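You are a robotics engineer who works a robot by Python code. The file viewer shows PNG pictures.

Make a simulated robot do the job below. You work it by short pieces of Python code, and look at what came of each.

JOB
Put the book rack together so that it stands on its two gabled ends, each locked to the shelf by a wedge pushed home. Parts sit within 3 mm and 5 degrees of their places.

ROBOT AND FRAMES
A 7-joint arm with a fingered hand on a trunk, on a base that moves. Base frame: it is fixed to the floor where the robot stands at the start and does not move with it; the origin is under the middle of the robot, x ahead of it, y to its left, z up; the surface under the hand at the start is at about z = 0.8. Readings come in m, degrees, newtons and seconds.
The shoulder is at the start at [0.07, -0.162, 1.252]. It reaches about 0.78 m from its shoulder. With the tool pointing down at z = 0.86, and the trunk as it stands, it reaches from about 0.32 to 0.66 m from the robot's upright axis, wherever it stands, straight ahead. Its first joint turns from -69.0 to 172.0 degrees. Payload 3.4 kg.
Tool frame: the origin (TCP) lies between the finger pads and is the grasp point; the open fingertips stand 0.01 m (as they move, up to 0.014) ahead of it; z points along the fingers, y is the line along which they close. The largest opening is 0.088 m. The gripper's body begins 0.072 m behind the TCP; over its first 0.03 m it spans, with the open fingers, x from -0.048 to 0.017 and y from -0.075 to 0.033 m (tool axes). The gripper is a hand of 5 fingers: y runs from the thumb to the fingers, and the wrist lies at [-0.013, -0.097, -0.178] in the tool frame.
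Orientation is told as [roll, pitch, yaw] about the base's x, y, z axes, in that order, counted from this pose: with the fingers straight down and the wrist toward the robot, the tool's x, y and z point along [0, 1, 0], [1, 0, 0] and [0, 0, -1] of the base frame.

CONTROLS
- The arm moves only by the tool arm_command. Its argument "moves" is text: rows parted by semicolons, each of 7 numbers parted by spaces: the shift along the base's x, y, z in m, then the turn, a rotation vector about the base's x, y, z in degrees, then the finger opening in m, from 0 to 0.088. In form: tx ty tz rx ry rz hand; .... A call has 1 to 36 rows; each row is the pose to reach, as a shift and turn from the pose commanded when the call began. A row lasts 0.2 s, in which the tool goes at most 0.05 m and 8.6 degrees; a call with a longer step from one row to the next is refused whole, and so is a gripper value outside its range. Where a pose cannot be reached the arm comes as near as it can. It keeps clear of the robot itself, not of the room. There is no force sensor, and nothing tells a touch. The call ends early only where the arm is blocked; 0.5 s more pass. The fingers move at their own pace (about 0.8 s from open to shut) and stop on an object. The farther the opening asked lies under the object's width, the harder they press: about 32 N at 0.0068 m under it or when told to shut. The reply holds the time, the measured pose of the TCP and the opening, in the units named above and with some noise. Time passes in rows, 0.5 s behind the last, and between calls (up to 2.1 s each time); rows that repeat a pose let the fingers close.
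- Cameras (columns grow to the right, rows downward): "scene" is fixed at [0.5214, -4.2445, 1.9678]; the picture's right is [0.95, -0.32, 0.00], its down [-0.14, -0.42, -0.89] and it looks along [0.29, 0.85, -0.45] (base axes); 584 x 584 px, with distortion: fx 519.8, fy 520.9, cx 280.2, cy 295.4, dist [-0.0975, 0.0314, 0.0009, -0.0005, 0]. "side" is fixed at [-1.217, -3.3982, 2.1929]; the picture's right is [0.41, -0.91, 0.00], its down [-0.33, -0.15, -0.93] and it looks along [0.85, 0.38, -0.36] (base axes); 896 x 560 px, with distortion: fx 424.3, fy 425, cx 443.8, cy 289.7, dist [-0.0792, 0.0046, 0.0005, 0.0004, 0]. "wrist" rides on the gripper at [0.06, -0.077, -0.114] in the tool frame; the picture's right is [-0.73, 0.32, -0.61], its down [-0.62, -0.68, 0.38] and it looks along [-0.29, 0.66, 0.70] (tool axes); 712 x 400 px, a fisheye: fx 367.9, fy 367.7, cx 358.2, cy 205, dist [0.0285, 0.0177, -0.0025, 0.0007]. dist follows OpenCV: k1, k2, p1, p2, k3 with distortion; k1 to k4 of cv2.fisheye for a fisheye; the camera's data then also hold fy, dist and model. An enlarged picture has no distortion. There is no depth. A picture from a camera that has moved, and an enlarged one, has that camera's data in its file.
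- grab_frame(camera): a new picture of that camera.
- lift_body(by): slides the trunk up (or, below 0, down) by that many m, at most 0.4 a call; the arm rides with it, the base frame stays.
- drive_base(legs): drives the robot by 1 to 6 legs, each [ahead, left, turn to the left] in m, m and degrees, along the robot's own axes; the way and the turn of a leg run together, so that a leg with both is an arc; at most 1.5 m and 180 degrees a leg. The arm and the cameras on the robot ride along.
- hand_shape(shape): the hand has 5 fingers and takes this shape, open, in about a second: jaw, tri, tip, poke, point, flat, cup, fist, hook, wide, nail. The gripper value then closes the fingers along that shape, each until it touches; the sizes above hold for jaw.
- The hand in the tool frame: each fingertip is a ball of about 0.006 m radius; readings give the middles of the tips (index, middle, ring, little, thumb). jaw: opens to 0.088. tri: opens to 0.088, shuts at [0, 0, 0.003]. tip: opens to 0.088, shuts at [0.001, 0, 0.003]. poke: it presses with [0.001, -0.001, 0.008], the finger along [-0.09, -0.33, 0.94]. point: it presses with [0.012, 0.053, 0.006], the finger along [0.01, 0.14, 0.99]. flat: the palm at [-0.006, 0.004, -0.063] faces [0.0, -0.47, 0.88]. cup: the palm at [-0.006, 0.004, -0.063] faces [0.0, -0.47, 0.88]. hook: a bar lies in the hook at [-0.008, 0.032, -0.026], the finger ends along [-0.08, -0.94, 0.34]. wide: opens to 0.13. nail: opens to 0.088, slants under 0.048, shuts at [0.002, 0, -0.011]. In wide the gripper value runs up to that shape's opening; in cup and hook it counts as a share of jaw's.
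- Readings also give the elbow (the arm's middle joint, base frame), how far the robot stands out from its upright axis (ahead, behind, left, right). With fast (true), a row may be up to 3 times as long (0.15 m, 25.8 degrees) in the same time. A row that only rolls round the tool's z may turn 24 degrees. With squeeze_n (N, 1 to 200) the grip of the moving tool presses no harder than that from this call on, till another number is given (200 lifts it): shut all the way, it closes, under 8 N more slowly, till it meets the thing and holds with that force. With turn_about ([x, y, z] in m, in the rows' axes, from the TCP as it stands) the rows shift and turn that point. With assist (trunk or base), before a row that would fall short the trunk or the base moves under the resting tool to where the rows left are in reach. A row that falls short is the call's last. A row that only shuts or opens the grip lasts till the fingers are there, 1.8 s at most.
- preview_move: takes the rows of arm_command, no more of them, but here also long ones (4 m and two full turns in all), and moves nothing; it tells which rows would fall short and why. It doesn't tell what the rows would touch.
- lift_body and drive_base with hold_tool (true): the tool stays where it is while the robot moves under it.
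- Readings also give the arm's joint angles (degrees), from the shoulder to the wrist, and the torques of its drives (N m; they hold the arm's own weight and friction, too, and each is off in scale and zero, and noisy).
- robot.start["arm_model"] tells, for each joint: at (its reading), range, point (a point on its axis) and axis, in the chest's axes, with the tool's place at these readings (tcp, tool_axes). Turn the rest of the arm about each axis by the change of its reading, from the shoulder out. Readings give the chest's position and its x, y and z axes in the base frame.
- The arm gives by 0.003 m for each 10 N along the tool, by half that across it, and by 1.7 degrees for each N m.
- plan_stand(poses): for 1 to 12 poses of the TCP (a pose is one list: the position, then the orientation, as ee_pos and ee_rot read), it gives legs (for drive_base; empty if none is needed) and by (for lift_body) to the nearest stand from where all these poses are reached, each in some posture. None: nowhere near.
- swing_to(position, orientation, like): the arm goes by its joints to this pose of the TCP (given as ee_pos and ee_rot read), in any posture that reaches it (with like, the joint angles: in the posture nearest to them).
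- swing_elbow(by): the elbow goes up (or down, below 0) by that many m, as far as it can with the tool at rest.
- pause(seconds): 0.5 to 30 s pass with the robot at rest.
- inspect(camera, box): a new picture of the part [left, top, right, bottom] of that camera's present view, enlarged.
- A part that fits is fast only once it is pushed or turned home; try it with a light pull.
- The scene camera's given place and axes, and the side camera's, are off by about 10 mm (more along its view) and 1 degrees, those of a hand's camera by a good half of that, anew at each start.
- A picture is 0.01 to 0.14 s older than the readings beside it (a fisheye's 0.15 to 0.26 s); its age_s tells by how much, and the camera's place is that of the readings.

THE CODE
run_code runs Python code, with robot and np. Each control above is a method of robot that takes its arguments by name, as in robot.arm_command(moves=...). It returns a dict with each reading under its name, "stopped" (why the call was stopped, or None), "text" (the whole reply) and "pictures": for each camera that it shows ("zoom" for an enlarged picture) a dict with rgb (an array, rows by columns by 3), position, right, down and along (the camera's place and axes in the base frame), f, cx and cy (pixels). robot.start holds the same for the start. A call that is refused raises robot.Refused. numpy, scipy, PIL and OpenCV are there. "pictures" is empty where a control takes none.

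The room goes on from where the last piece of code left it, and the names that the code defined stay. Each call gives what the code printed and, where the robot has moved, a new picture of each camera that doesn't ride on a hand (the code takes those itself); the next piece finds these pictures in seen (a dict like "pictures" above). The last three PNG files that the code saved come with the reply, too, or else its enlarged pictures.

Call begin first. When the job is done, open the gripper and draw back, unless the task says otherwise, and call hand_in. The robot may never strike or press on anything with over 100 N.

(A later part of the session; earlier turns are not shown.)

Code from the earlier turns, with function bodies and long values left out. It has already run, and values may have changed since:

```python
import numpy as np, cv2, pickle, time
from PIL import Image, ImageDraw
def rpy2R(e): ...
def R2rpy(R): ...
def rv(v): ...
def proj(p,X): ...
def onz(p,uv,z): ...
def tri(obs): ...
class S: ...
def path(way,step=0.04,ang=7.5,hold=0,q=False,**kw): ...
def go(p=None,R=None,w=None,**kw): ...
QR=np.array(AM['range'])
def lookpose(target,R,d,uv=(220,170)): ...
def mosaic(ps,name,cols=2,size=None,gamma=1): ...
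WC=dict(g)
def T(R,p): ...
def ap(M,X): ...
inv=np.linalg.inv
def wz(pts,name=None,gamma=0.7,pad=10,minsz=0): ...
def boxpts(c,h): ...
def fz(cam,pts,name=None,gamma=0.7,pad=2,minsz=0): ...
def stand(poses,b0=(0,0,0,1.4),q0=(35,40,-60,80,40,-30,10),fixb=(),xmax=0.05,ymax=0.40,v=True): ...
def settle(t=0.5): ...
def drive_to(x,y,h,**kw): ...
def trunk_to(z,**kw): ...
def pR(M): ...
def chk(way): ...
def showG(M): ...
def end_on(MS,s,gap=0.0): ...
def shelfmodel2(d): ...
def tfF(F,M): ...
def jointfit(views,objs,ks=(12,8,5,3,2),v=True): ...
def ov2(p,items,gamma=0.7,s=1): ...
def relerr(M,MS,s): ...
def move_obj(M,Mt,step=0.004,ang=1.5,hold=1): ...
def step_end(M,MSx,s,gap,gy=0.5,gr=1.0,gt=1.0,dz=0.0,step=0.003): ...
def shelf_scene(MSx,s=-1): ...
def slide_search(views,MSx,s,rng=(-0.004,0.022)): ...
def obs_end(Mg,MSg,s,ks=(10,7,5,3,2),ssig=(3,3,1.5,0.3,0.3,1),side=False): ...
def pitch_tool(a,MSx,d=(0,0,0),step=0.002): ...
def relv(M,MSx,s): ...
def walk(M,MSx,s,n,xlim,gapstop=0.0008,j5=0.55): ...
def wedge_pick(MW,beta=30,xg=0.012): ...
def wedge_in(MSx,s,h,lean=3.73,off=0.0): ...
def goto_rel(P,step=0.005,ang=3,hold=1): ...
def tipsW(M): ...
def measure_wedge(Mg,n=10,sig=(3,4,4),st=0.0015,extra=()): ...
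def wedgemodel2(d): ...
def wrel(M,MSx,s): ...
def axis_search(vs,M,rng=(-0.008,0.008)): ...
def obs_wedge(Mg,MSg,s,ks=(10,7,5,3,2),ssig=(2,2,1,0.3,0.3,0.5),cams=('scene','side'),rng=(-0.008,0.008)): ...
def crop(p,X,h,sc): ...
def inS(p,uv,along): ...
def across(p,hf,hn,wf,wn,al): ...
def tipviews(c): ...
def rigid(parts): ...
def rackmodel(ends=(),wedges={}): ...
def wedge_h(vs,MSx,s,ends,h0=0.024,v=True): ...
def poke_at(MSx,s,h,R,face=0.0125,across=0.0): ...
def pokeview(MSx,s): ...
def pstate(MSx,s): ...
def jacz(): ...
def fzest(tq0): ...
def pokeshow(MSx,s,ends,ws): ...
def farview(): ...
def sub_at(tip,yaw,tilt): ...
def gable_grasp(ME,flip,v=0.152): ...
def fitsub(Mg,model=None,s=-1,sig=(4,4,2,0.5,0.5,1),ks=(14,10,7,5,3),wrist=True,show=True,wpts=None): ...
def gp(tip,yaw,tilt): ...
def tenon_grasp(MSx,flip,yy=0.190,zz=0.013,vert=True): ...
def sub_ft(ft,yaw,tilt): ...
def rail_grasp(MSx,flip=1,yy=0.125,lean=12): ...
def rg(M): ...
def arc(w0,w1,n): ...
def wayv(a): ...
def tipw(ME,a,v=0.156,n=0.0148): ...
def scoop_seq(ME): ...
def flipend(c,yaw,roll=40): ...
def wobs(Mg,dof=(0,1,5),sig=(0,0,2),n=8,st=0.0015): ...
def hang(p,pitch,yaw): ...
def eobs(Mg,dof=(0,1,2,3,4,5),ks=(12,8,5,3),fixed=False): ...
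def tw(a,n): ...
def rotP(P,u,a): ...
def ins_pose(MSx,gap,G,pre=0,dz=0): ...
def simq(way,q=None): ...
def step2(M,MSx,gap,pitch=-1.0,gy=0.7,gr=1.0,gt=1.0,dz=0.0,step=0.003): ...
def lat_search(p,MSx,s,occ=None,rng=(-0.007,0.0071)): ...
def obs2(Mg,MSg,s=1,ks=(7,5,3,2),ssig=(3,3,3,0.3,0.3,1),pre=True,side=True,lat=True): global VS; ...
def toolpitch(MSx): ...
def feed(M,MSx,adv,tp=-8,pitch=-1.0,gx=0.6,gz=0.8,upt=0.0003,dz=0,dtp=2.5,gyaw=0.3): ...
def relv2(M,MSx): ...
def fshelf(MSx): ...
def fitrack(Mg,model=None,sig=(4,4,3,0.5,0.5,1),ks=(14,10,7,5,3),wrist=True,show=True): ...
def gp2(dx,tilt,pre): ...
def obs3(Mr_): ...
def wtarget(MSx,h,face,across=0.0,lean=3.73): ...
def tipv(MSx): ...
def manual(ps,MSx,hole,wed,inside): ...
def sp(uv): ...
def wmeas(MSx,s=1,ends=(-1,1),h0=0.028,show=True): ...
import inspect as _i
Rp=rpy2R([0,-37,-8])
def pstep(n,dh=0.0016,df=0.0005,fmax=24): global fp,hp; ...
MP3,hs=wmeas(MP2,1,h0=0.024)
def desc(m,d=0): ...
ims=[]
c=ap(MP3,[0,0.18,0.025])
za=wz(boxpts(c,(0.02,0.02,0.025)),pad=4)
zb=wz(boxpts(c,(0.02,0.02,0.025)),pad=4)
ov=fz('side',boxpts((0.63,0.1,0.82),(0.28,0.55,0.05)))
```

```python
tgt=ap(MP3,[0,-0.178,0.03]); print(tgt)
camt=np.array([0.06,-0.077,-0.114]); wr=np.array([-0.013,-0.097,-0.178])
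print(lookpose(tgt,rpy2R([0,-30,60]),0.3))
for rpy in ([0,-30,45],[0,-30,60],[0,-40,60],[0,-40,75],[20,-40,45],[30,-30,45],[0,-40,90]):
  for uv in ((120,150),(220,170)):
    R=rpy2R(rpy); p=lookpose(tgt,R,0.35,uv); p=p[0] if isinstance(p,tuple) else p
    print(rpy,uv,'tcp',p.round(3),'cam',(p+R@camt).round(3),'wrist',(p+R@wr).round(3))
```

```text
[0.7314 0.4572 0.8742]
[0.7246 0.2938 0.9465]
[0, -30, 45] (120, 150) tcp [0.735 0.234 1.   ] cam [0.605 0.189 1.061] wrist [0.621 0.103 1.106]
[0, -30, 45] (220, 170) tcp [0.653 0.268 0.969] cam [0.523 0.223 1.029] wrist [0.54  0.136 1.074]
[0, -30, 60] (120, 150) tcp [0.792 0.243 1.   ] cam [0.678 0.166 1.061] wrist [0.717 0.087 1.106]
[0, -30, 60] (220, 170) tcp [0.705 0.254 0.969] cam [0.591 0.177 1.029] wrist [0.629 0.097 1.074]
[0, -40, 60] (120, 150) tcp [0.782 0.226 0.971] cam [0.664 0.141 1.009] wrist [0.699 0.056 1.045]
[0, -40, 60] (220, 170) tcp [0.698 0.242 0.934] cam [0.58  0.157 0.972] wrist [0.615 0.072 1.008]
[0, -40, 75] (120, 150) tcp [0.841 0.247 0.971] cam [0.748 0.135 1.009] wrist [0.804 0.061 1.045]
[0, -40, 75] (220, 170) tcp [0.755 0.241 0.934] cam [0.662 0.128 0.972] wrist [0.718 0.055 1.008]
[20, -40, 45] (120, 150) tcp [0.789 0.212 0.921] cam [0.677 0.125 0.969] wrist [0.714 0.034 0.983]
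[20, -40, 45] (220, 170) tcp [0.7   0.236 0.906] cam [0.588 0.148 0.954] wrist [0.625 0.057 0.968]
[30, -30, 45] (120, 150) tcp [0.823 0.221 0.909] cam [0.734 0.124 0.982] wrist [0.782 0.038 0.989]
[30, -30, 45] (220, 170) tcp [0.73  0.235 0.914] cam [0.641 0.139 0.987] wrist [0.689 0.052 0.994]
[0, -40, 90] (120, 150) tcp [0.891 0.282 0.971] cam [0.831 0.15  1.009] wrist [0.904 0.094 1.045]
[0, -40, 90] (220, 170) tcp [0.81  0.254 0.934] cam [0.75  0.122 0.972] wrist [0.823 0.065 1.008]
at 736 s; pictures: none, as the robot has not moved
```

```python
res=[]
for rpy in ([0,-30,65],[0,-20,65],[0,-40,68],[20,-30,55],[30,-30,45],[30,-20,50],[0,-10,70],[20,-10,60]):
  for d,uv in ((0.35,(110,150)),(0.28,(110,150)),(0.45,(110,150))):
    R=rpy2R(rpy); p=lookpose(tgt,R,d,uv)
    cam=p+R@camt
    o=stand([(p,R)],b0=(0.05,0.1,50,1.35),q0=(10,40,-40,40,-40,-40,60),v=False)
    print(rpy,d,'tcp',p.round(3),'cam',cam.round(3),'wrist',(p+R@wr).round(3), o if not isinstance(o,tuple) else [np.round(x,2).tolist() for x in o])
```

```text
[0, -30, 65] 0.35 tcp [0.819 0.251 1.004] cam [0.712 0.164 1.064] wrist [0.757 0.088 1.11 ] [[0.05, 0.04, 74.72, 1.22], [[14.51, 90.38, -48.57, 46.7, 18.23, 35.85, 80.91]]]
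[0, -30, 65] 0.28 tcp [0.823 0.309 0.966] cam [0.716 0.223 1.026] wrist [0.761 0.147 1.072] [[0.05, 0.1, 75.03, 1.17], [[14.48, 90.99, -48.04, 45.32, 16.67, 37.13, 82.93]]]
[0, -30, 65] 0.45 tcp [0.813 0.167 1.058] cam [0.706 0.08  1.119] wrist [0.752 0.005 1.164] [[0.05, -0.05, 74.18, 1.28], [[14.54, 89.46, -49.03, 48.53, 20.07, 34.2, 78.19]]]
[0, -20, 65] 0.35 tcp [0.829 0.273 1.028] cam [0.728 0.198 1.109] wrist [0.777 0.13  1.162] [[0.05, 0.11, 76.36, 1.22], [[8.87, 94.15, -45.82, 37.53, 4.11, 45.87, 96.9]]]
[0, -20, 65] 0.28 tcp [0.83  0.325 0.981] cam [0.728 0.25  1.062] wrist [0.777 0.182 1.115] [[0.05, 0.16, 76.39, 1.17], [[8.71, 94.15, -45.18, 37.08, 3.42, 46.27, 97.36]]]
[0, -20, 65] 0.45 tcp [0.828 0.199 1.095] cam [0.727 0.124 1.176] wrist [0.776 0.056 1.229] [[0.05, 0.03, 76.31, 1.29], [[9.1, 94.14, -46.67, 38.15, 5.03, 45.33, 96.24]]]
[0, -40, 68] 0.35 tcp [0.822 0.237 0.976] cam [0.717 0.137 1.014] wrist [0.763 0.057 1.05 ] [[0.05, -0.01, 74.47, 1.13], [[20.37, 89.25, -42.35, 45.62, 14.36, 38.47, 80.65]]]
[0, -40, 68] 0.28 tcp [0.825 0.301 0.948] cam [0.72  0.201 0.986] wrist [0.766 0.121 1.022] [[0.05, 0.06, 74.65, 1.09], [[20.55, 89.57, -41.8, 44.34, 12.8, 39.59, 82.27]]]
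[0, -40, 68] 0.45 tcp [0.818 0.145 1.016] cam [0.712 0.045 1.054] wrist [ 0.759 -0.035  1.09 ] [[0.05, -0.1, 74.14, 1.18], [[20.18, 88.7, -42.93, 47.32, 16.26, 37.02, 78.43]]]
[20, -30, 55] 0.35 tcp [0.845 0.236 0.945] cam [0.756 0.139 1.017] wrist [0.81  0.058 1.037] [[0.05, 0.06, 69.85, 1.02], [[-58.36, 106.46, 6.22, 19.35, 34.21, 64.37, 109.85]]]
[20, -30, 55] 0.28 tcp [0.84  0.299 0.916] cam [0.751 0.202 0.988] wrist [0.805 0.122 1.009] [[0.05, 0.12, 66.46, 1.03], [[68.25, 70.14, -26.75, 16.76, 112.84, -67.32, -57.92]]]
[20, -30, 55] 0.45 tcp [0.853 0.145 0.986] cam [0.763 0.048 1.058] wrist [ 0.818 -0.033  1.078] [[0.05, -0.04, 66.43, 1.08], [[78.78, 72.09, -53.67, 15.25, -49.56, 65.6, 121.22]]]
[30, -30, 45] 0.35 tcp [0.832 0.221 0.91 ] cam [0.743 0.125 0.983] wrist [0.791 0.039 0.99 ] [[0.05, 0.02, 66.41, 1.07], [[49.14, 68.26, -15.73, 22.94, 122.0, -59.43, -52.58]]]
[30, -30, 45] 0.28 tcp [0.829 0.288 0.888] cam [0.74  0.191 0.961] wrist [0.789 0.105 0.968] [[0.05, 0.1, 76.49, 1.02], [[17.93, 90.96, -46.75, 28.15, 13.47, 56.35, 113.52]]]
[30, -30, 45] 0.45 tcp [0.835 0.126 0.941] cam [0.746 0.03  1.014] wrist [ 0.794 -0.056  1.021] [[0.05, -0.08, 66.4, 1.06], [[56.26, 69.82, -17.22, 24.67, 115.22, -61.24, -46.56]]]
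[30, -20, 50] 0.35 tcp [0.857 0.237 0.926] cam [0.786 0.144 1.021] wrist [0.843 0.064 1.032] [[0.06, 0.06, 66.42, 1.03], [[77.21, 70.44, -36.97, 13.42, 109.84, -71.55, -45.45]]]
[30, -20, 50] 0.28 tcp [0.846 0.299 0.897] cam [0.775 0.207 0.992] wrist [0.832 0.126 1.003] [[0.06, 0.12, 66.42, 1.01], [[73.27, 67.4, -6.94, 12.68, 83.6, -75.11, -46.01]]]
[30, -20, 50] 0.45 tcp [0.872 0.147 0.968] cam [0.801 0.055 1.063] wrist [ 0.858 -0.026  1.074] [[0.06, -0.02, 66.41, 1.07], [[79.78, 71.16, -49.5, 12.98, -59.89, 69.4, 133.63]]]
[0, -10, 70] 0.35 tcp [0.855 0.309 1.048] cam [0.766 0.24  1.146] wrist [0.824 0.186 1.206] [[0.06, 0.19, 69.53, 1.19], [[-56.47, 104.22, 14.03, 20.62, -0.93, 64.52, 103.91]]]
[0, -10, 70] 0.28 tcp [0.848 0.353 0.993] cam [0.759 0.283 1.092] wrist [0.817 0.23  1.152] [[0.05, 0.23, 66.45, 1.15], [[76.77, 71.67, -46.61, 15.32, 101.69, -71.54, -67.82]]]
[0, -10, 70] 0.45 tcp [0.864 0.247 1.125] cam [0.775 0.178 1.224] wrist [0.833 0.124 1.284] [[0.06, 0.12, 67.69, 1.27], [[-68.65, 110.91, -0.15, 15.61, 26.88, 65.89, 100.0]]]
[20, -10, 60] 0.35 tcp [0.88  0.273 0.98 ] cam [0.816 0.197 1.093] wrist [0.881 0.13  1.124] [[0.07, 0.13, 66.49, 1.12], [[78.64, 70.62, -41.71, 12.51, -79.03, 74.77, 127.93]]]
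[20, -10, 60] 0.28 tcp [0.863 0.325 0.937] cam [0.799 0.249 1.049] wrist [0.864 0.182 1.08 ] [[0.06, 0.18, 66.5, 1.08], [[78.22, 70.63, -41.2, 12.73, -79.06, 75.97, 128.14]]]
[20, -10, 60] 0.45 tcp [0.904 0.199 1.043] cam [0.84  0.123 1.155] wrist [0.905 0.055 1.186] [[0.07, 0.06, 66.44, 1.19], [[79.56, 70.75, -45.41, 12.32, -76.35, 72.68, 127.67]]]
at 736 s; pictures: none, as the robot has not moved
```

```python
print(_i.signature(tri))
a=fz('side',boxpts((0.85,-0.3,1.3),(0.15,1.1,0.2))); b=fz('scene',boxpts((0.85,-0.3,1.3),(0.15,1.1,0.2)))
def grid(v,pts):
    im=Image.fromarray(v['rgb']); d=ImageDraw.Draw(im)
    for p,c in pts:
        u=proj(v,np.array(p))[0]; d.ellipse((u[0]-2,u[1]-2,u[0]+2,u[1]+2),fill=c)
    return im
grid(a,[]).save('p1.png'); grid(b,[]).save('p2.png')
def Rside(yaw,a,lean): return rv([0,lean,0])@rpy2R([0,-19-a,yaw])
for yaw,a_,lean in ((90,0,18),(90,8,18),(85,8,18),(90,8,12),(95,8,15)):
    R=Rside(yaw,a_,lean); Ps=[poke_at(MP3,-1,h,R,face=f) for h,f in ((0.035,0.015),(0.0,0.005))]
    o=stand([pR(P) for P in Ps],b0=(0.05,0.25,70,1.12),q0=(14,91,-48,45,17,37,83),v=False)
    print(yaw,a_,lean,'finger',(R@[-0.09,-0.33,0.94]).round(2),'wrist',ap(Ps[0],wr).round(3),[np.round(x,2).tolist() for x in o])
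```

```text
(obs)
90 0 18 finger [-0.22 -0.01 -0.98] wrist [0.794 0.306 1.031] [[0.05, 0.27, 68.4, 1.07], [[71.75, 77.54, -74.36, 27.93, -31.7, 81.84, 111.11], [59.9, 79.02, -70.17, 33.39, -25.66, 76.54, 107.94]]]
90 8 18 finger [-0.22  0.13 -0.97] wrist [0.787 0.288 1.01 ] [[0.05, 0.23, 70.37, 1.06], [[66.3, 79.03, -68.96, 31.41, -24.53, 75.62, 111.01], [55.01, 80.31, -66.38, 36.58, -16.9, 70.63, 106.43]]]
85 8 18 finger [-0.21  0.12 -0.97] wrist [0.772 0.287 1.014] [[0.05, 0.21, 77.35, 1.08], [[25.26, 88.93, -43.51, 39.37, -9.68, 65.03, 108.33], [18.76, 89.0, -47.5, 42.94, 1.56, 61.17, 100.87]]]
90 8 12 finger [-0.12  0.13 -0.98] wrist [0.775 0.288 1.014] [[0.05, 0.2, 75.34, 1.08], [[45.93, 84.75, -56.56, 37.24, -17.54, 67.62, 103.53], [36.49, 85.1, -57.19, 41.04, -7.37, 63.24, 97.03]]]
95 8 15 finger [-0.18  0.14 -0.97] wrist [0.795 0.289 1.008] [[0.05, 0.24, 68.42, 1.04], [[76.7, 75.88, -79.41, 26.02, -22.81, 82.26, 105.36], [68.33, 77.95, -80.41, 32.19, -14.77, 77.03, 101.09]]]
at 736 s; pictures: p1.png, p2.png
```

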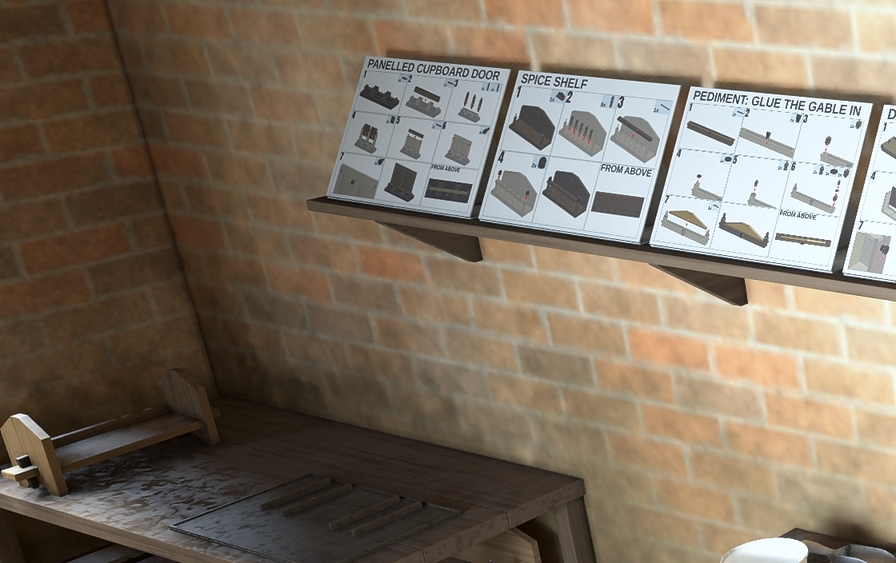

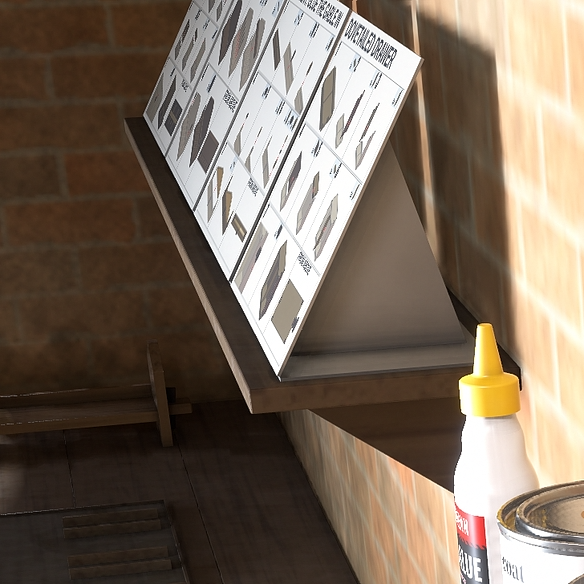

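```python
print(tri([(a,(307,200)),(b,(124,119))]))
print(onz(a,(583,481),0.801), onz(a,(222,398),0.801))
Rt_=robot.plan_stand(poses=[list(map(float,np.r_[poke_at(MP3,-1,h,Rside(88,8,16),face=f)[:3,3],R2rpy(Rside(88,8,16))])) for h,f in ((0.035,0.015),(0.0,0.005))])
print(Rt_['text'][:600])
```

```text
(array([ 0.6904, -0.2298,  1.4535]), [0.12254228032561507, 0.1699288147315795])
[ 0.9154 -0.5793  0.801 ] [0.9099 0.6753 0.801 ]
legs: [[0.075, -0.225, 0.0], [0.0, 0.0, 15.0]]
by: -0.4
at 736 s; pictures: scene, side
```

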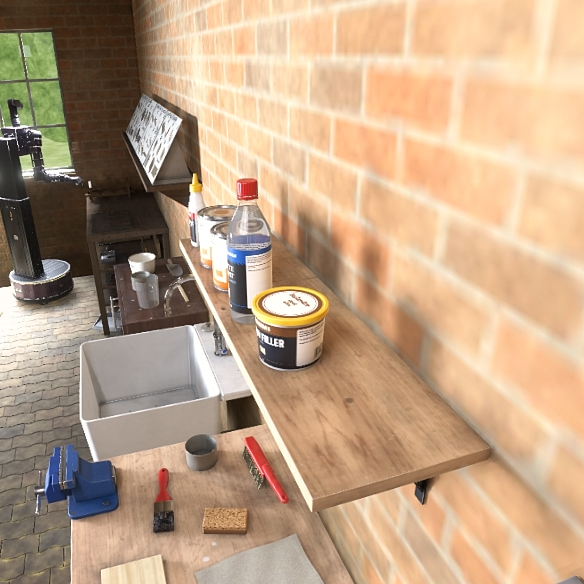

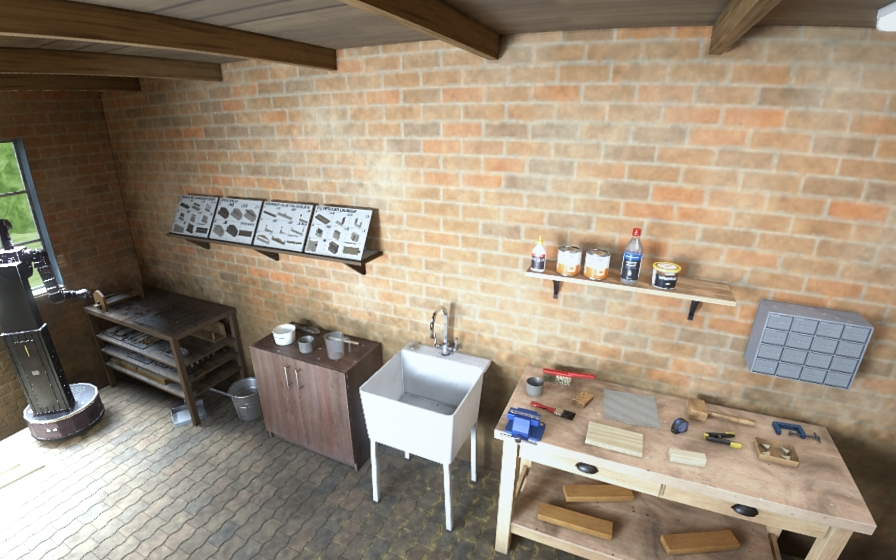

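```python
go([0.29,0.44,1.06],Rp)
drive_to(-0.12,0.10,45)
Rl=rpy2R([0,-30,66]); pl=lookpose(tgt,Rl,0.28,(110,150)); print(pl)
o=stand([(pl,Rl)],b0=(0.04,0.1,75,1.17),q0=(14,91,-48,45,17,37,83),v=False); print(o)
def BT(x,y,h,z): return T(rv([0,0,h]),[x,y,z])
bx,by,bh=S.last['robot x, y, heading']
Pl=T(Rl,pl); Pnow=BT(bx,by,bh,S.last['chest position'][2])@inv(BT(0.05,0.10,75,1.17))@Pl
print(Pnow[:3,3],R2rpy(Pnow[:3,:3]))
```

```text
t 737.2 pos [0.2907, 0.4401, 1.062] rot [-0.2, -36.7, -8.1] w 0.0001 stop None 
  q [-24.7, 6.1, -12.1, 129.5, -67.3, -72.7, 68.9] tq [0.98, 1.04, 0.41, 4.08, -0.74, 0.19, 0.05] elb [-0.0304, 0.2322, 1.1102] base [-0.143, 0.3918, 45.0] chest [-0.1385, 0.3882, 1.4009]
  err mm [0.7 0.1 2. ] deg [-0.1165  0.3195 -0.2199]
t 739.8 pos [0.3168, 0.1519, 1.0601] rot [-0.2, -36.8, -7.5] w 0.0001 stop None 
  q [-24.7, 6.0, -12.1, 129.4, -67.4, -72.7, 69.0] tq [0.79, 0.02, 0.14, 4.57, -0.65, 0.19, -0.02] elb [-0.0006, -0.0608, 1.109] base [-0.1089, 0.0962, 45.6] chest [-0.1125, 0.0958, 1.4021]
[0.8251 0.311  0.966 ]
(array([ 0.05  ,  0.1014, 75.5713,  1.1528]), array([[ 14.4648,  91.9152, -46.5487,  43.3167,  13.3093,  39.7617,  86.2241]]))
[ 0.67   -0.1005  1.1981] [  0.  -30.   36.6]
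at 740 s; pictures: scene, side
```

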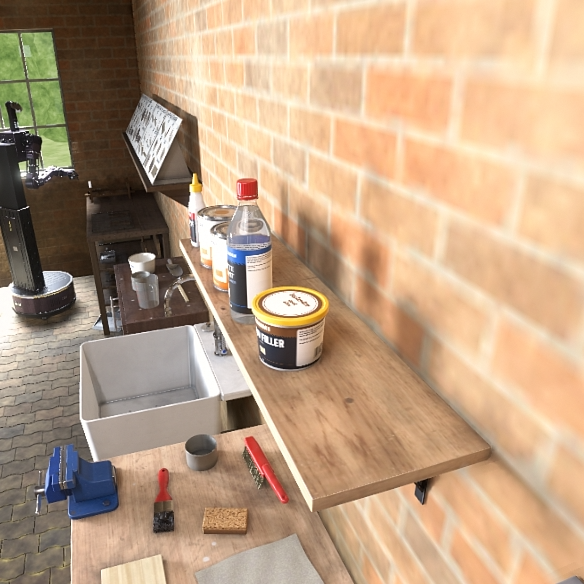

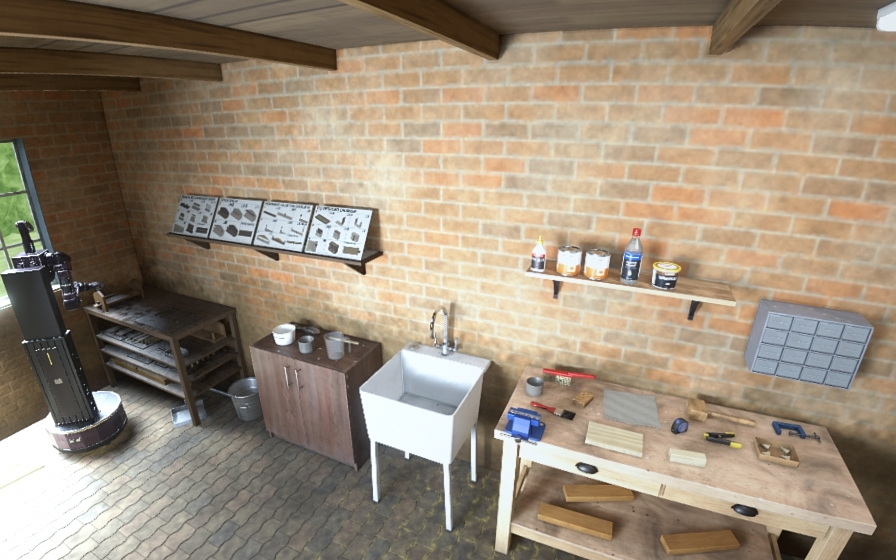

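```python
trunk_to(1.30)
bx,by,bh=S.last['robot x, y, heading']
Pnow=BT(bx,by,bh,S.last['chest position'][2])@inv(BT(0.05,0.10,75,1.16))@Pl
print(Pnow[:3,3],R2rpy(Pnow[:3,:3]))
way=[([0.42,0.05,1.05],Rp),pR(Pnow)]
if chk(way):
    path(way)
```

```text
[ 0.67   -0.1006  1.1072] [  0.  -30.   36.6]
every row is in reach
Traceback (most recent call last):
  File "code211", line 7, in <module>
    path(way)
    ~~~~^^^^^
ValueError: not enough values to unpack (expected 3, got 2)
at 742 s; pictures: scene, side
```

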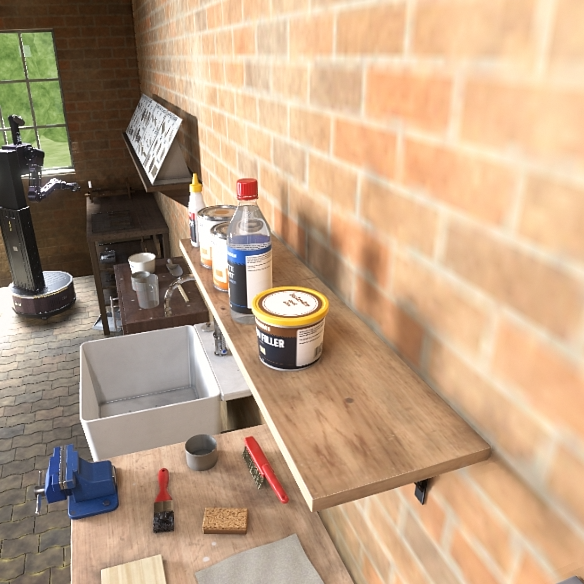

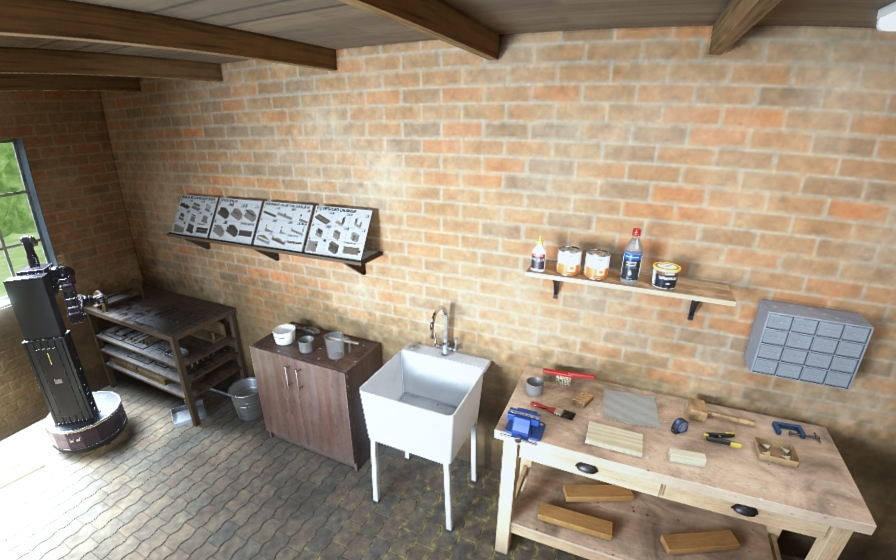

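```python
go(*way[0]); go(*way[1])
```

```text
t 743.6 pos [0.4205, 0.0523, 1.0494] rot [-0.1, -37.0, -7.8] w 0.0001 stop None 
  q [-21.5, 16.6, 20.2, 140.7, -29.5, -70.8, 46.6] tq [0.8, 3.85, 2.05, 4.05, -0.57, 0.52, 0.05] elb [0.064, -0.0933, 1.0156] base [-0.1089, 0.0961, 45.6] chest [-0.1112, 0.0936, 1.2987]
  err mm [ 0.5  2.3 -0.6] deg [-0.0791  0.011   0.1398]
t 747.0 pos [0.6734, -0.1022, 1.1067] rot [0.0, -29.9, 36.6] w 0.0001 stop None 
  q [-7.2, 78.3, 14.6, 41.3, 137.5, -44.3, -71.0] tq [3.89, 15.26, 3.92, 1.07, 0.52, 0.22, 0.05] elb [0.284, -0.1648, 1.2417] base [-0.1089, 0.0961, 45.6] chest [-0.1095, 0.0936, 1.2965]
  err mm [ 3.4254 -1.6181 -0.4987] deg [-0.0596  0.0803  0.    ]
at 747 s; pictures: scene, side
```

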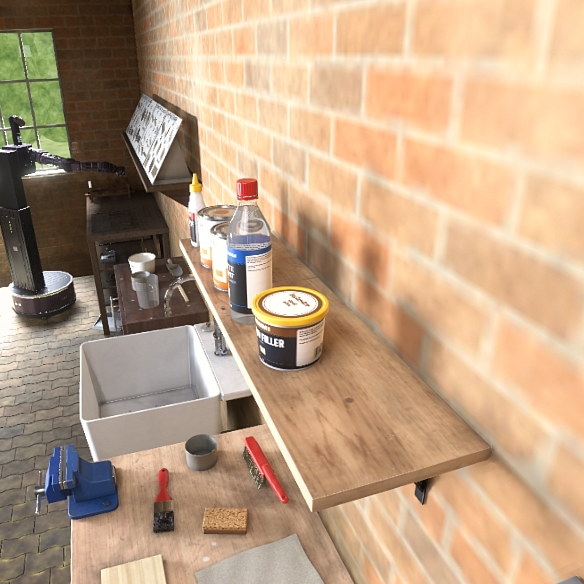

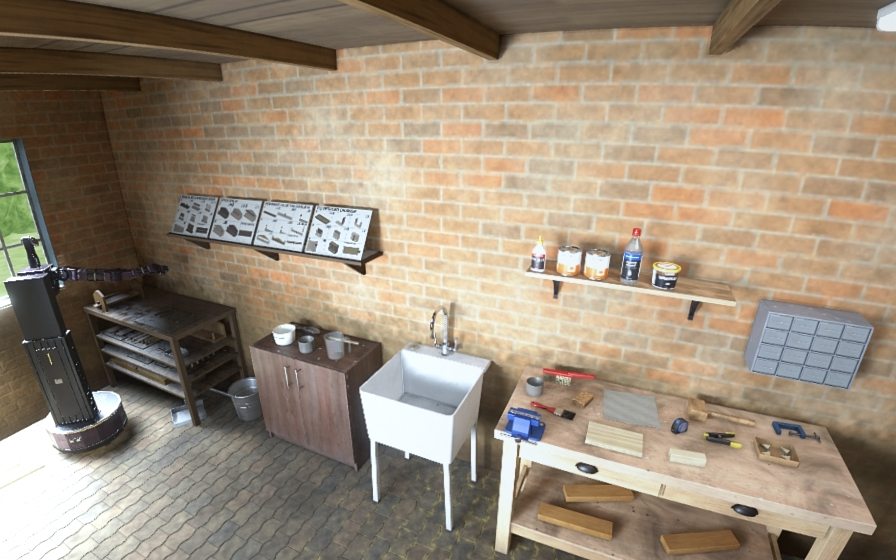

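```python
drive_to(bx,by,75)
drive_to(0.04,0.10,75)
print(S.last['stands out'])
z=wz(boxpts(tgt,(0.05,0.08,0.08)),pad=4)
mosaic([ov2(z,[(MP3,rackmodel((-1,1),{-1:0.024}))]),z['rgb']],'m',cols=2,size=900)
```

```text
t 749.4 pos [0.674, 0.2938, 1.1046] rot [0.1, -29.8, 64.9] w 0.0001 stop None 
  q [-7.5, 78.3, 14.8, 41.5, 137.5, -44.2, -70.9] tq [3.73, 15.42, 4.15, 0.57, 0.49, 0.18, 0.01] elb [0.3594, 0.0545, 1.2357] base [-0.1114, 0.0975, 74.0] chest [-0.1094, 0.095, 1.2967]
t 752.1 pos [0.8201, 0.3092, 1.1055] rot [0.0, -29.9, 66.0] w 0.0001 stop None 
  q [-7.5, 78.3, 14.8, 41.5, 137.5, -44.2, -70.9] tq [3.22, 15.56, 4.02, 0.98, 0.49, 0.16, 0.02] elb [0.5119, 0.0664, 1.2357] base [0.0399, 0.0998, 75.0] chest [0.0411, 0.0972, 1.2957]
[0.428, 0.261, 0.261, 0.75]
at 752 s; pictures: scene, side, m.png
```

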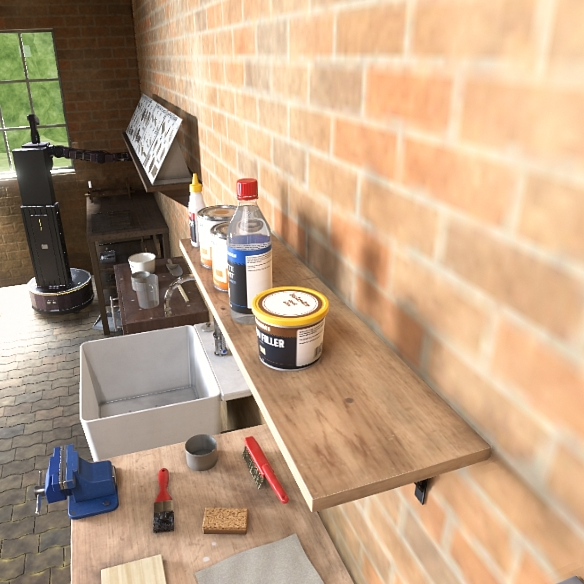

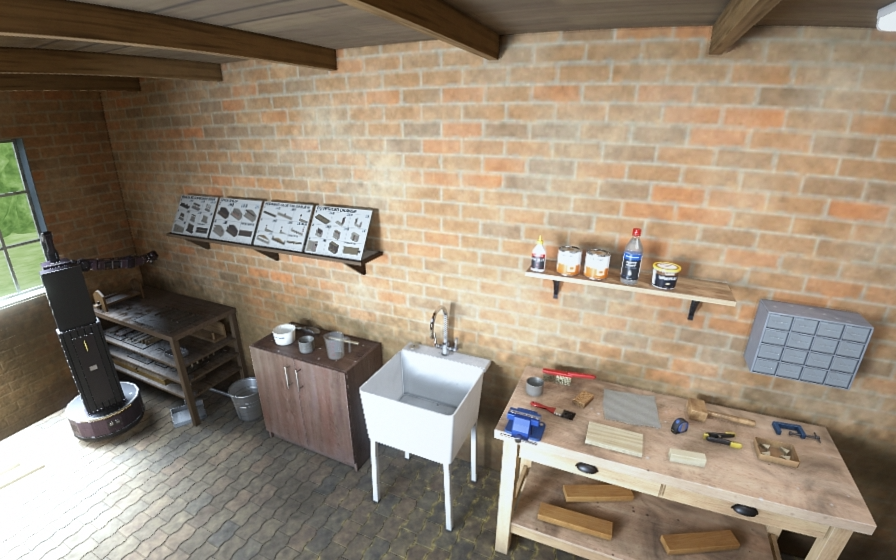

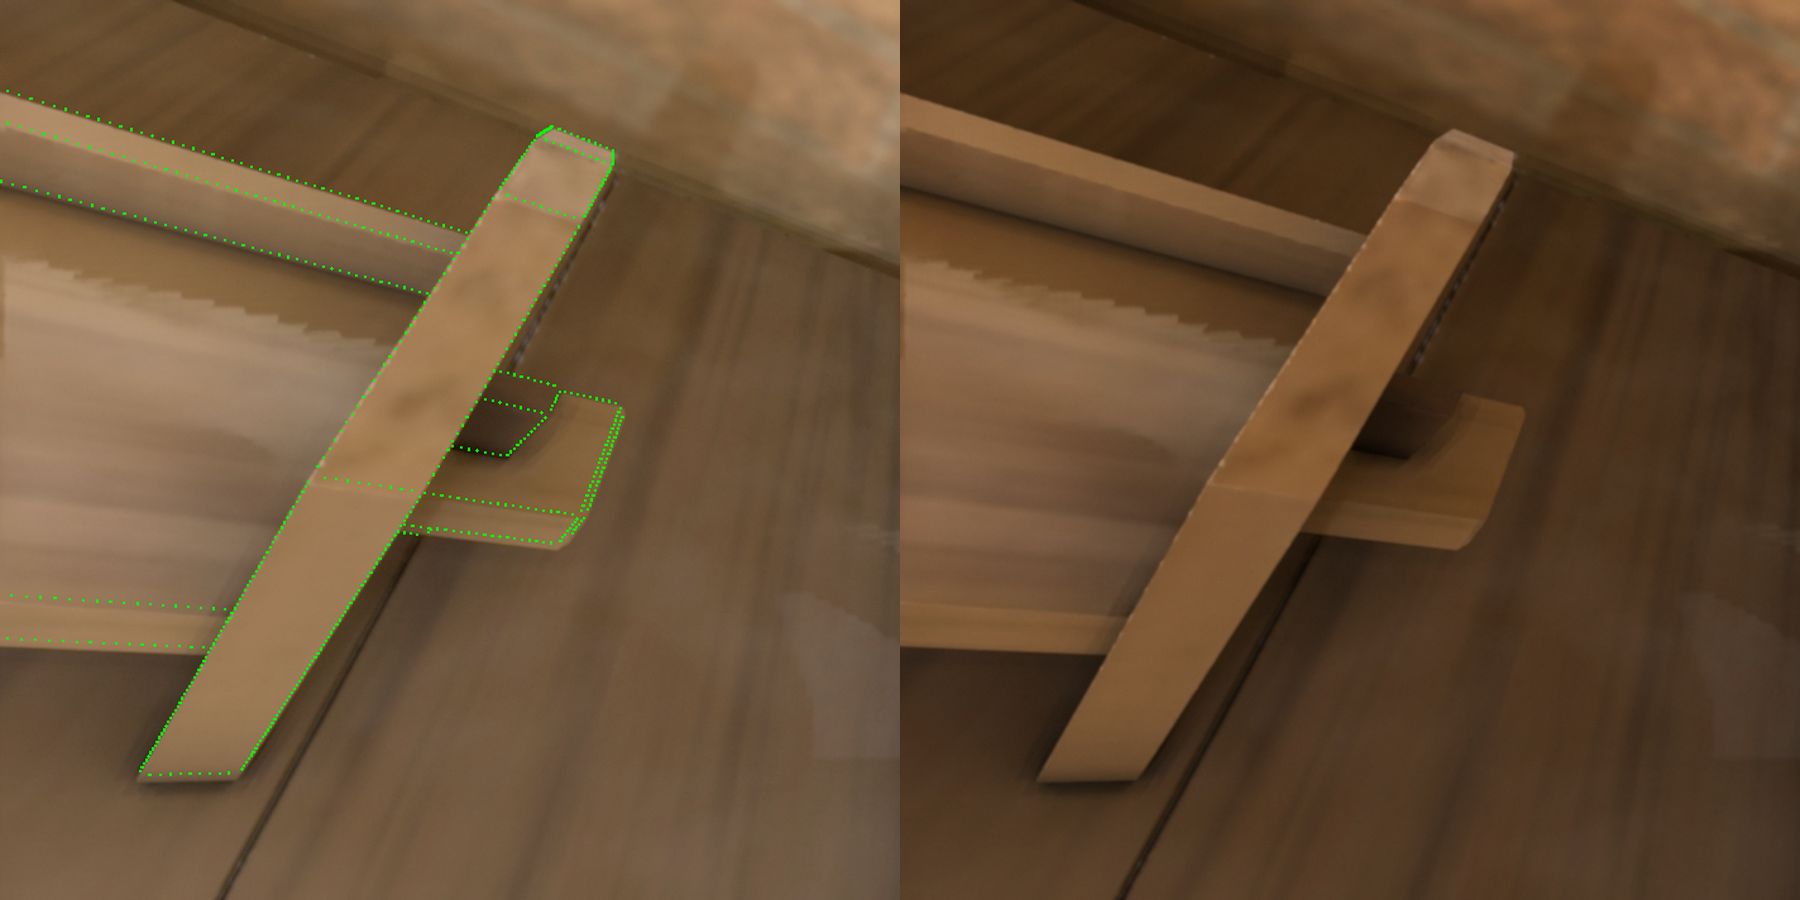

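```python
trunk_to(1.12)
go(S.p+[0.018,0.01,0],rpy2R([0,-30,68]))
settle(0.5)
def farmeas(M,show=True):
    c=ap(M,[0,-0.178,0.02]); z=wz(boxpts(c,(0.035,0.045,0.05)),pad=4); vs=[z]+[fz('scene',boxpts(c,(0.05,0.04,0.06)))]
    (Mn,),vs=jointfit(vs,[(M,rackmodel((-1,1)),(0,-0.18,0.009),(3,3,3,0.3,0.3,0.5))],ks=(14,10,7,5,3),v=False)
    hs=[wedge_h([v],Mn,-1,(-1,1),h0=0.024) for v in vs]
    if show: mosaic([ov2(vs[0],[(Mn,rackmodel((-1,1),{-1:hs[0]}))]),(255*np.clip(z['rgb']/180.,0,1)**0.8).astype(np.uint8)],'m',cols=2,size=950)
    return Mn,vs
MF,vsF=farmeas(MP3); print(MF.round(4))
```

```text
!! time: 756.2
ee_pos: [0.8333, 0.3165, 0.9306]
ee_rot: [0.2, -29.8, 67.1]
width: 0.0001
shape: poke
fingertips: [[0.002, -0.0003, 0.0017], [-0.0076, -0.0027, -0.0389], [-0.0206, -0.006, -0.0465], [-0.0309, -0.007, -0.0525], [0.0047, -0.0025, -0.0344]]
joint angles: [30.3, 74.9, -7.7, 24.0, 126.8, -54.8, -76.2]
joint torques: [4.29, 13.97, 2.83, 2.27, 0.65, 0.15, 0.05]
elbow: [0.5147, 0.1127, 1.065]
out of reach, approached as far as the arm can: row 1 (row 1: the arm is stretched; short by 0.006 m and 1.0 degrees)
joints allow a turn about the tool's z of: [0.0, 0.0]
trunk travel left (down, up): [-0.607, 0.333]
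robot x, y, heading: [0.0398, 0.0998, 75.0]
stands out: [0.438, 0.261, 0.261, 0.761]
chest position: [0.0404, 0.097, 1.1219]
chest axes: [[0.2592, 0.9658, 0.0], [-0.9658, 0.2592, 0.003], [0.0029, -0.0007, 1.0]]
wedge head above tenon 22.7 mm (score 20)
wedge head above tenon 25.8 mm (score 45)
[[ 0.0018 -1.      0.0005  0.5558]
 [ 1.      0.0018 -0.0022  0.4557]
 [ 0.0022  0.0005  1.      0.8464]
 [ 0.      0.      0.      1.    ]]
at 757 s; pictures: scene, side, m.png
```

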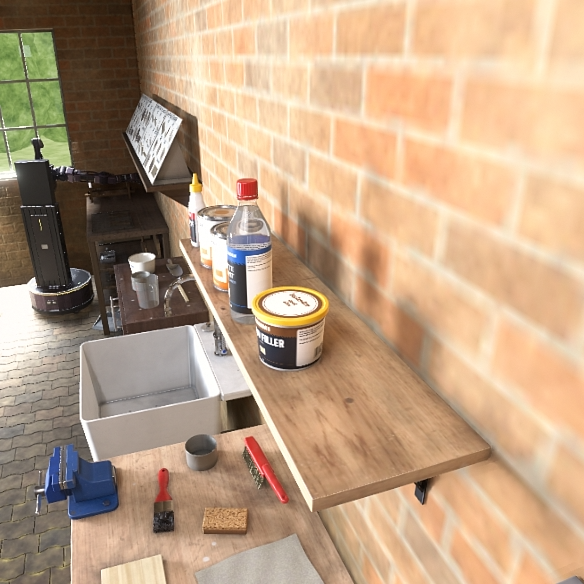

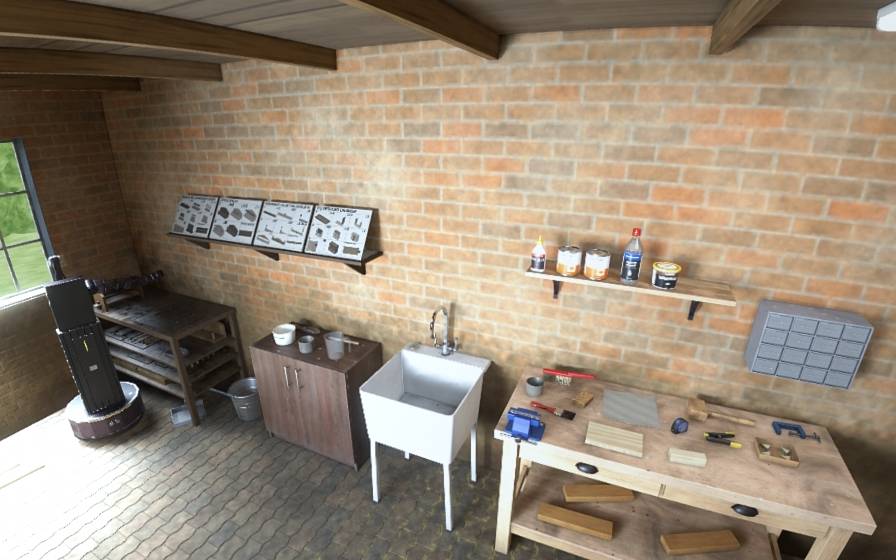

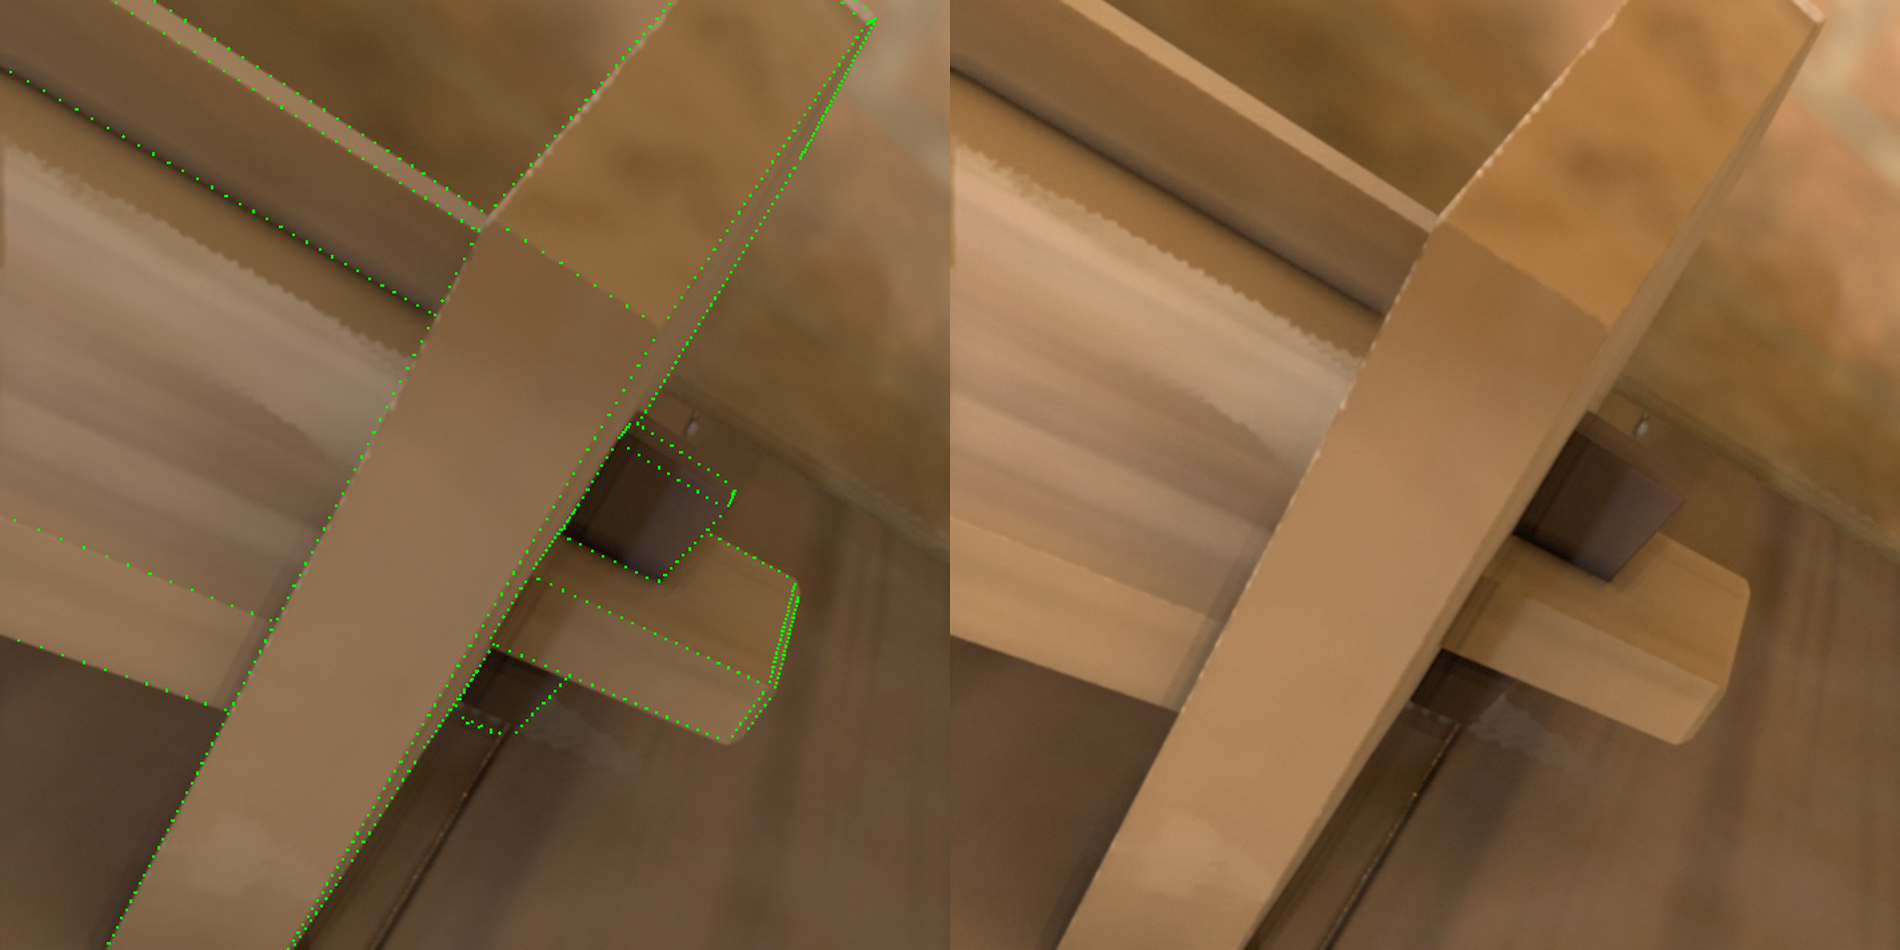

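```python
c=ap(MF,[0,-0.178,0.02])
zs=[wz(boxpts(c,(0.012,0.012,0.028)),pad=2) for i in range(3)]
z=dict(zs[0]); z['rgb']=np.mean([q['rgb'] for q in zs],axis=0).astype(np.uint8); print(z['rgb'].shape,z['f'])
(Mz,),vz=jointfit([z],[(MF,rackmodel((-1,1)),(0,-0.18,0.009),(2,2,2,0.1,0.1,0.1))],ks=(10,7,5,3),v=False)
zz=vz[0]
g=z['rgb'].astype(float); lo,hi=np.percentile(g,0.5),np.percentile(g,75)
en=(255*np.clip((g-lo)/(hi-lo),0,1)**0.8).astype(np.uint8)
k=950/max(en.shape[:2]); im=Image.fromarray(en).resize((int(en.shape[1]*k),int(en.shape[0]*k)),Image.BICUBIC); raw=np.array(im); d=ImageDraw.Draw(im)
for h,col in ((0.022,'red'),(0.024,'lime'),(0.026,'cyan')):
    W=wedge_in(Mz,-1,h)
    for zf in (-0.006,0.006):
        pts=ap(W,[[0,-0.0101,zf],[0,0.0101,zf]])
        if pts[0][1]<c[1]:
            u=(proj(zz,pts)+0.5)*k; d.line([tuple(u[0]),tuple(u[1])],fill=col,width=1)
            u=(proj(zz,ap(W,[[0.0737,-0.0053,zf],[0.0737,0.0053,zf]]))+0.5)*k; d.line([tuple(u[0]),tuple(u[1])],fill=col,width=1)
            if h==0.024:
                u=(proj(zz,ap(W,[[h,-0.0085,zf],[h,0.0085,zf]]))+0.5)*k; d.line([tuple(u[0]),tuple(u[1])],fill='yellow',width=1)
Image.fromarray(np.hstack([np.array(im),raw])).save('m.png')
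```

```text
(712, 712, 3) 1953.0
at 757 s; pictures: m.png
```

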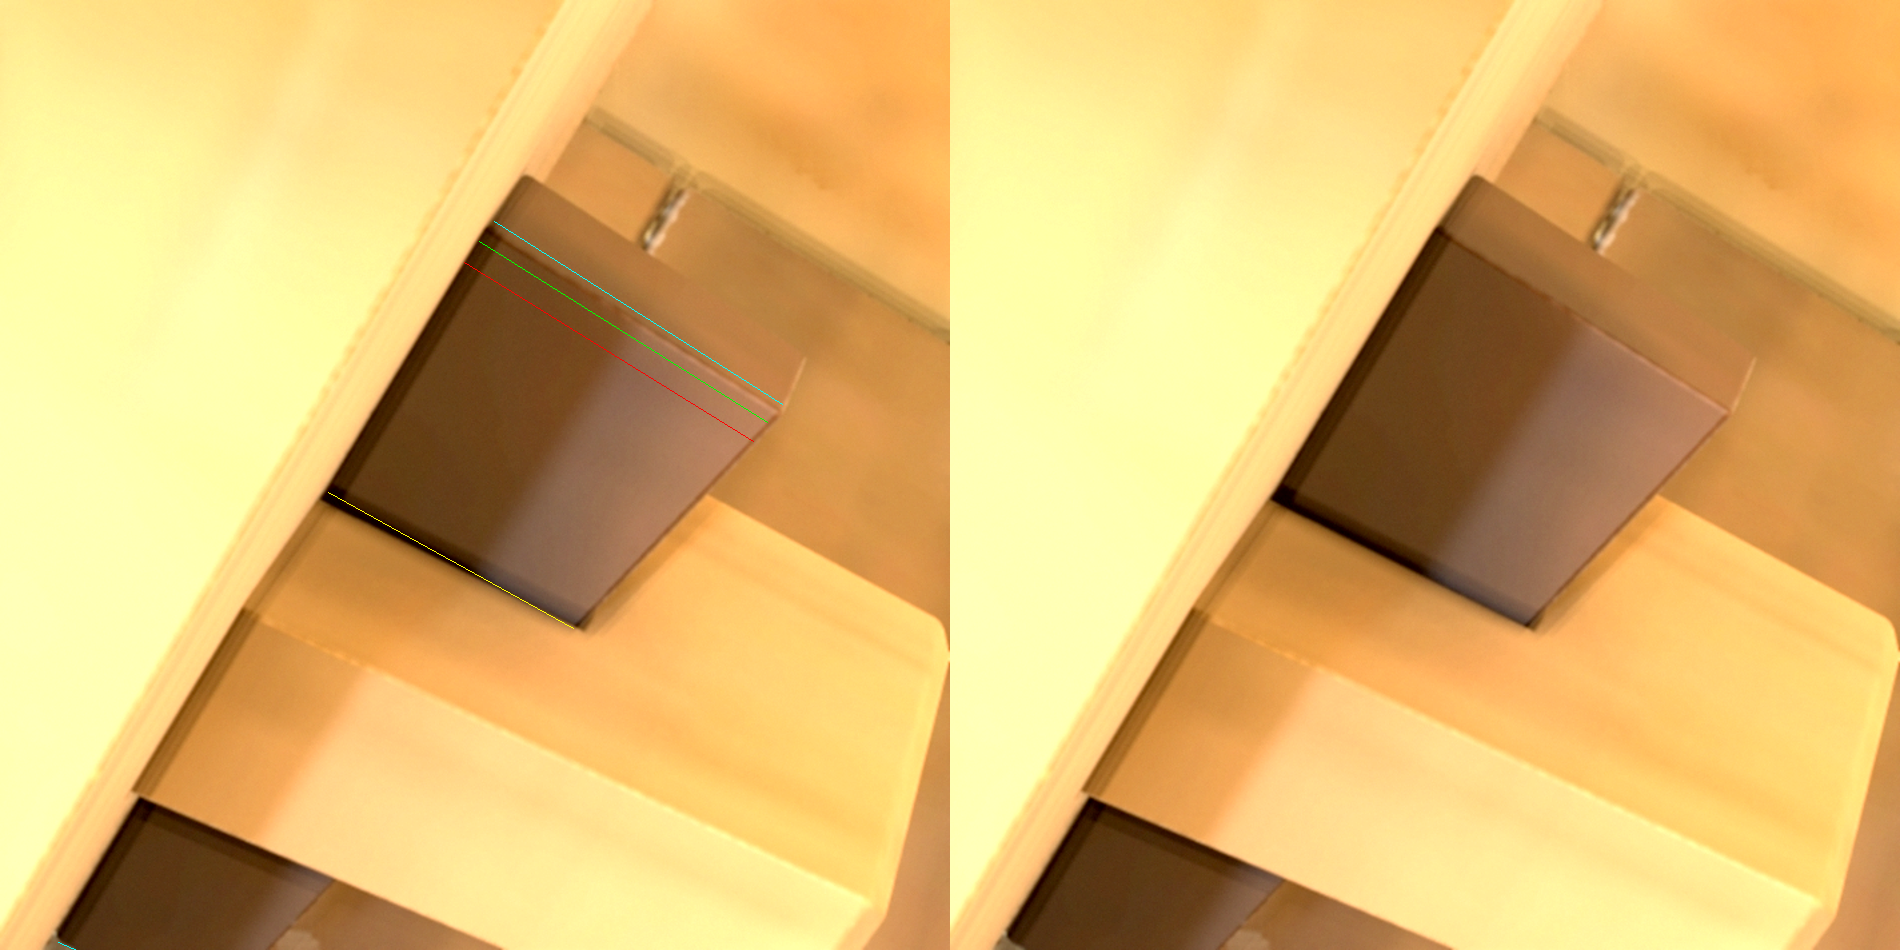

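```python
def ruler(z,M,s,hs=((0.022,'red'),(0.024,'lime'),(0.026,'cyan')),hi_=75):
    (Mz,),vz=jointfit([z],[(M,rackmodel((-1,1)),(0,s*0.18,0.009),(3,3,3,0.1,0.1,0.1))],ks=(20,14,10,7,5,3),v=False)
    zz=vz[0]
    g=z['rgb'].astype(float); lo,hi=np.percentile(g,0.5),np.percentile(g,hi_)
    en=(255*np.clip((g-lo)/(hi-lo),0,1)**0.8).astype(np.uint8)
    k=950/max(en.shape[:2]); im=Image.fromarray(en).resize((int(en.shape[1]*k),int(en.shape[0]*k)),Image.BICUBIC); d=ImageDraw.Draw(im)
    cp=np.array(zz['position'])
    for h,col in hs:
        W=wedge_in(Mz,s,h)
        zf=0.006*np.sign(ap(inv(W),cp)[2])
        u=(proj(zz,ap(W,[[0,-0.0101,zf],[0,0.0101,zf]]))+0.5)*k; d.line([tuple(u[0]),tuple(u[1])],fill=col,width=1)
    xs=np.sign(ap(inv(Mz),cp)[0])
    u=(proj(zz,ap(Mz,[[xs*0.006,s*0.168,0.0175],[xs*0.006,s*0.185,0.0175]]))+0.5)*k; d.line([tuple(u[0]),tuple(u[1])],fill='blue',width=1)
    return np.array(im),Mz,zz
i1,_,_=ruler(za,MP3,1,hi_=99); i2,_,_=ruler(z,MF,-1,hi_=90)
Image.fromarray(np.hstack([i1,i2])).save('m.png')
```

```text
at 757 s; pictures: m.png
```

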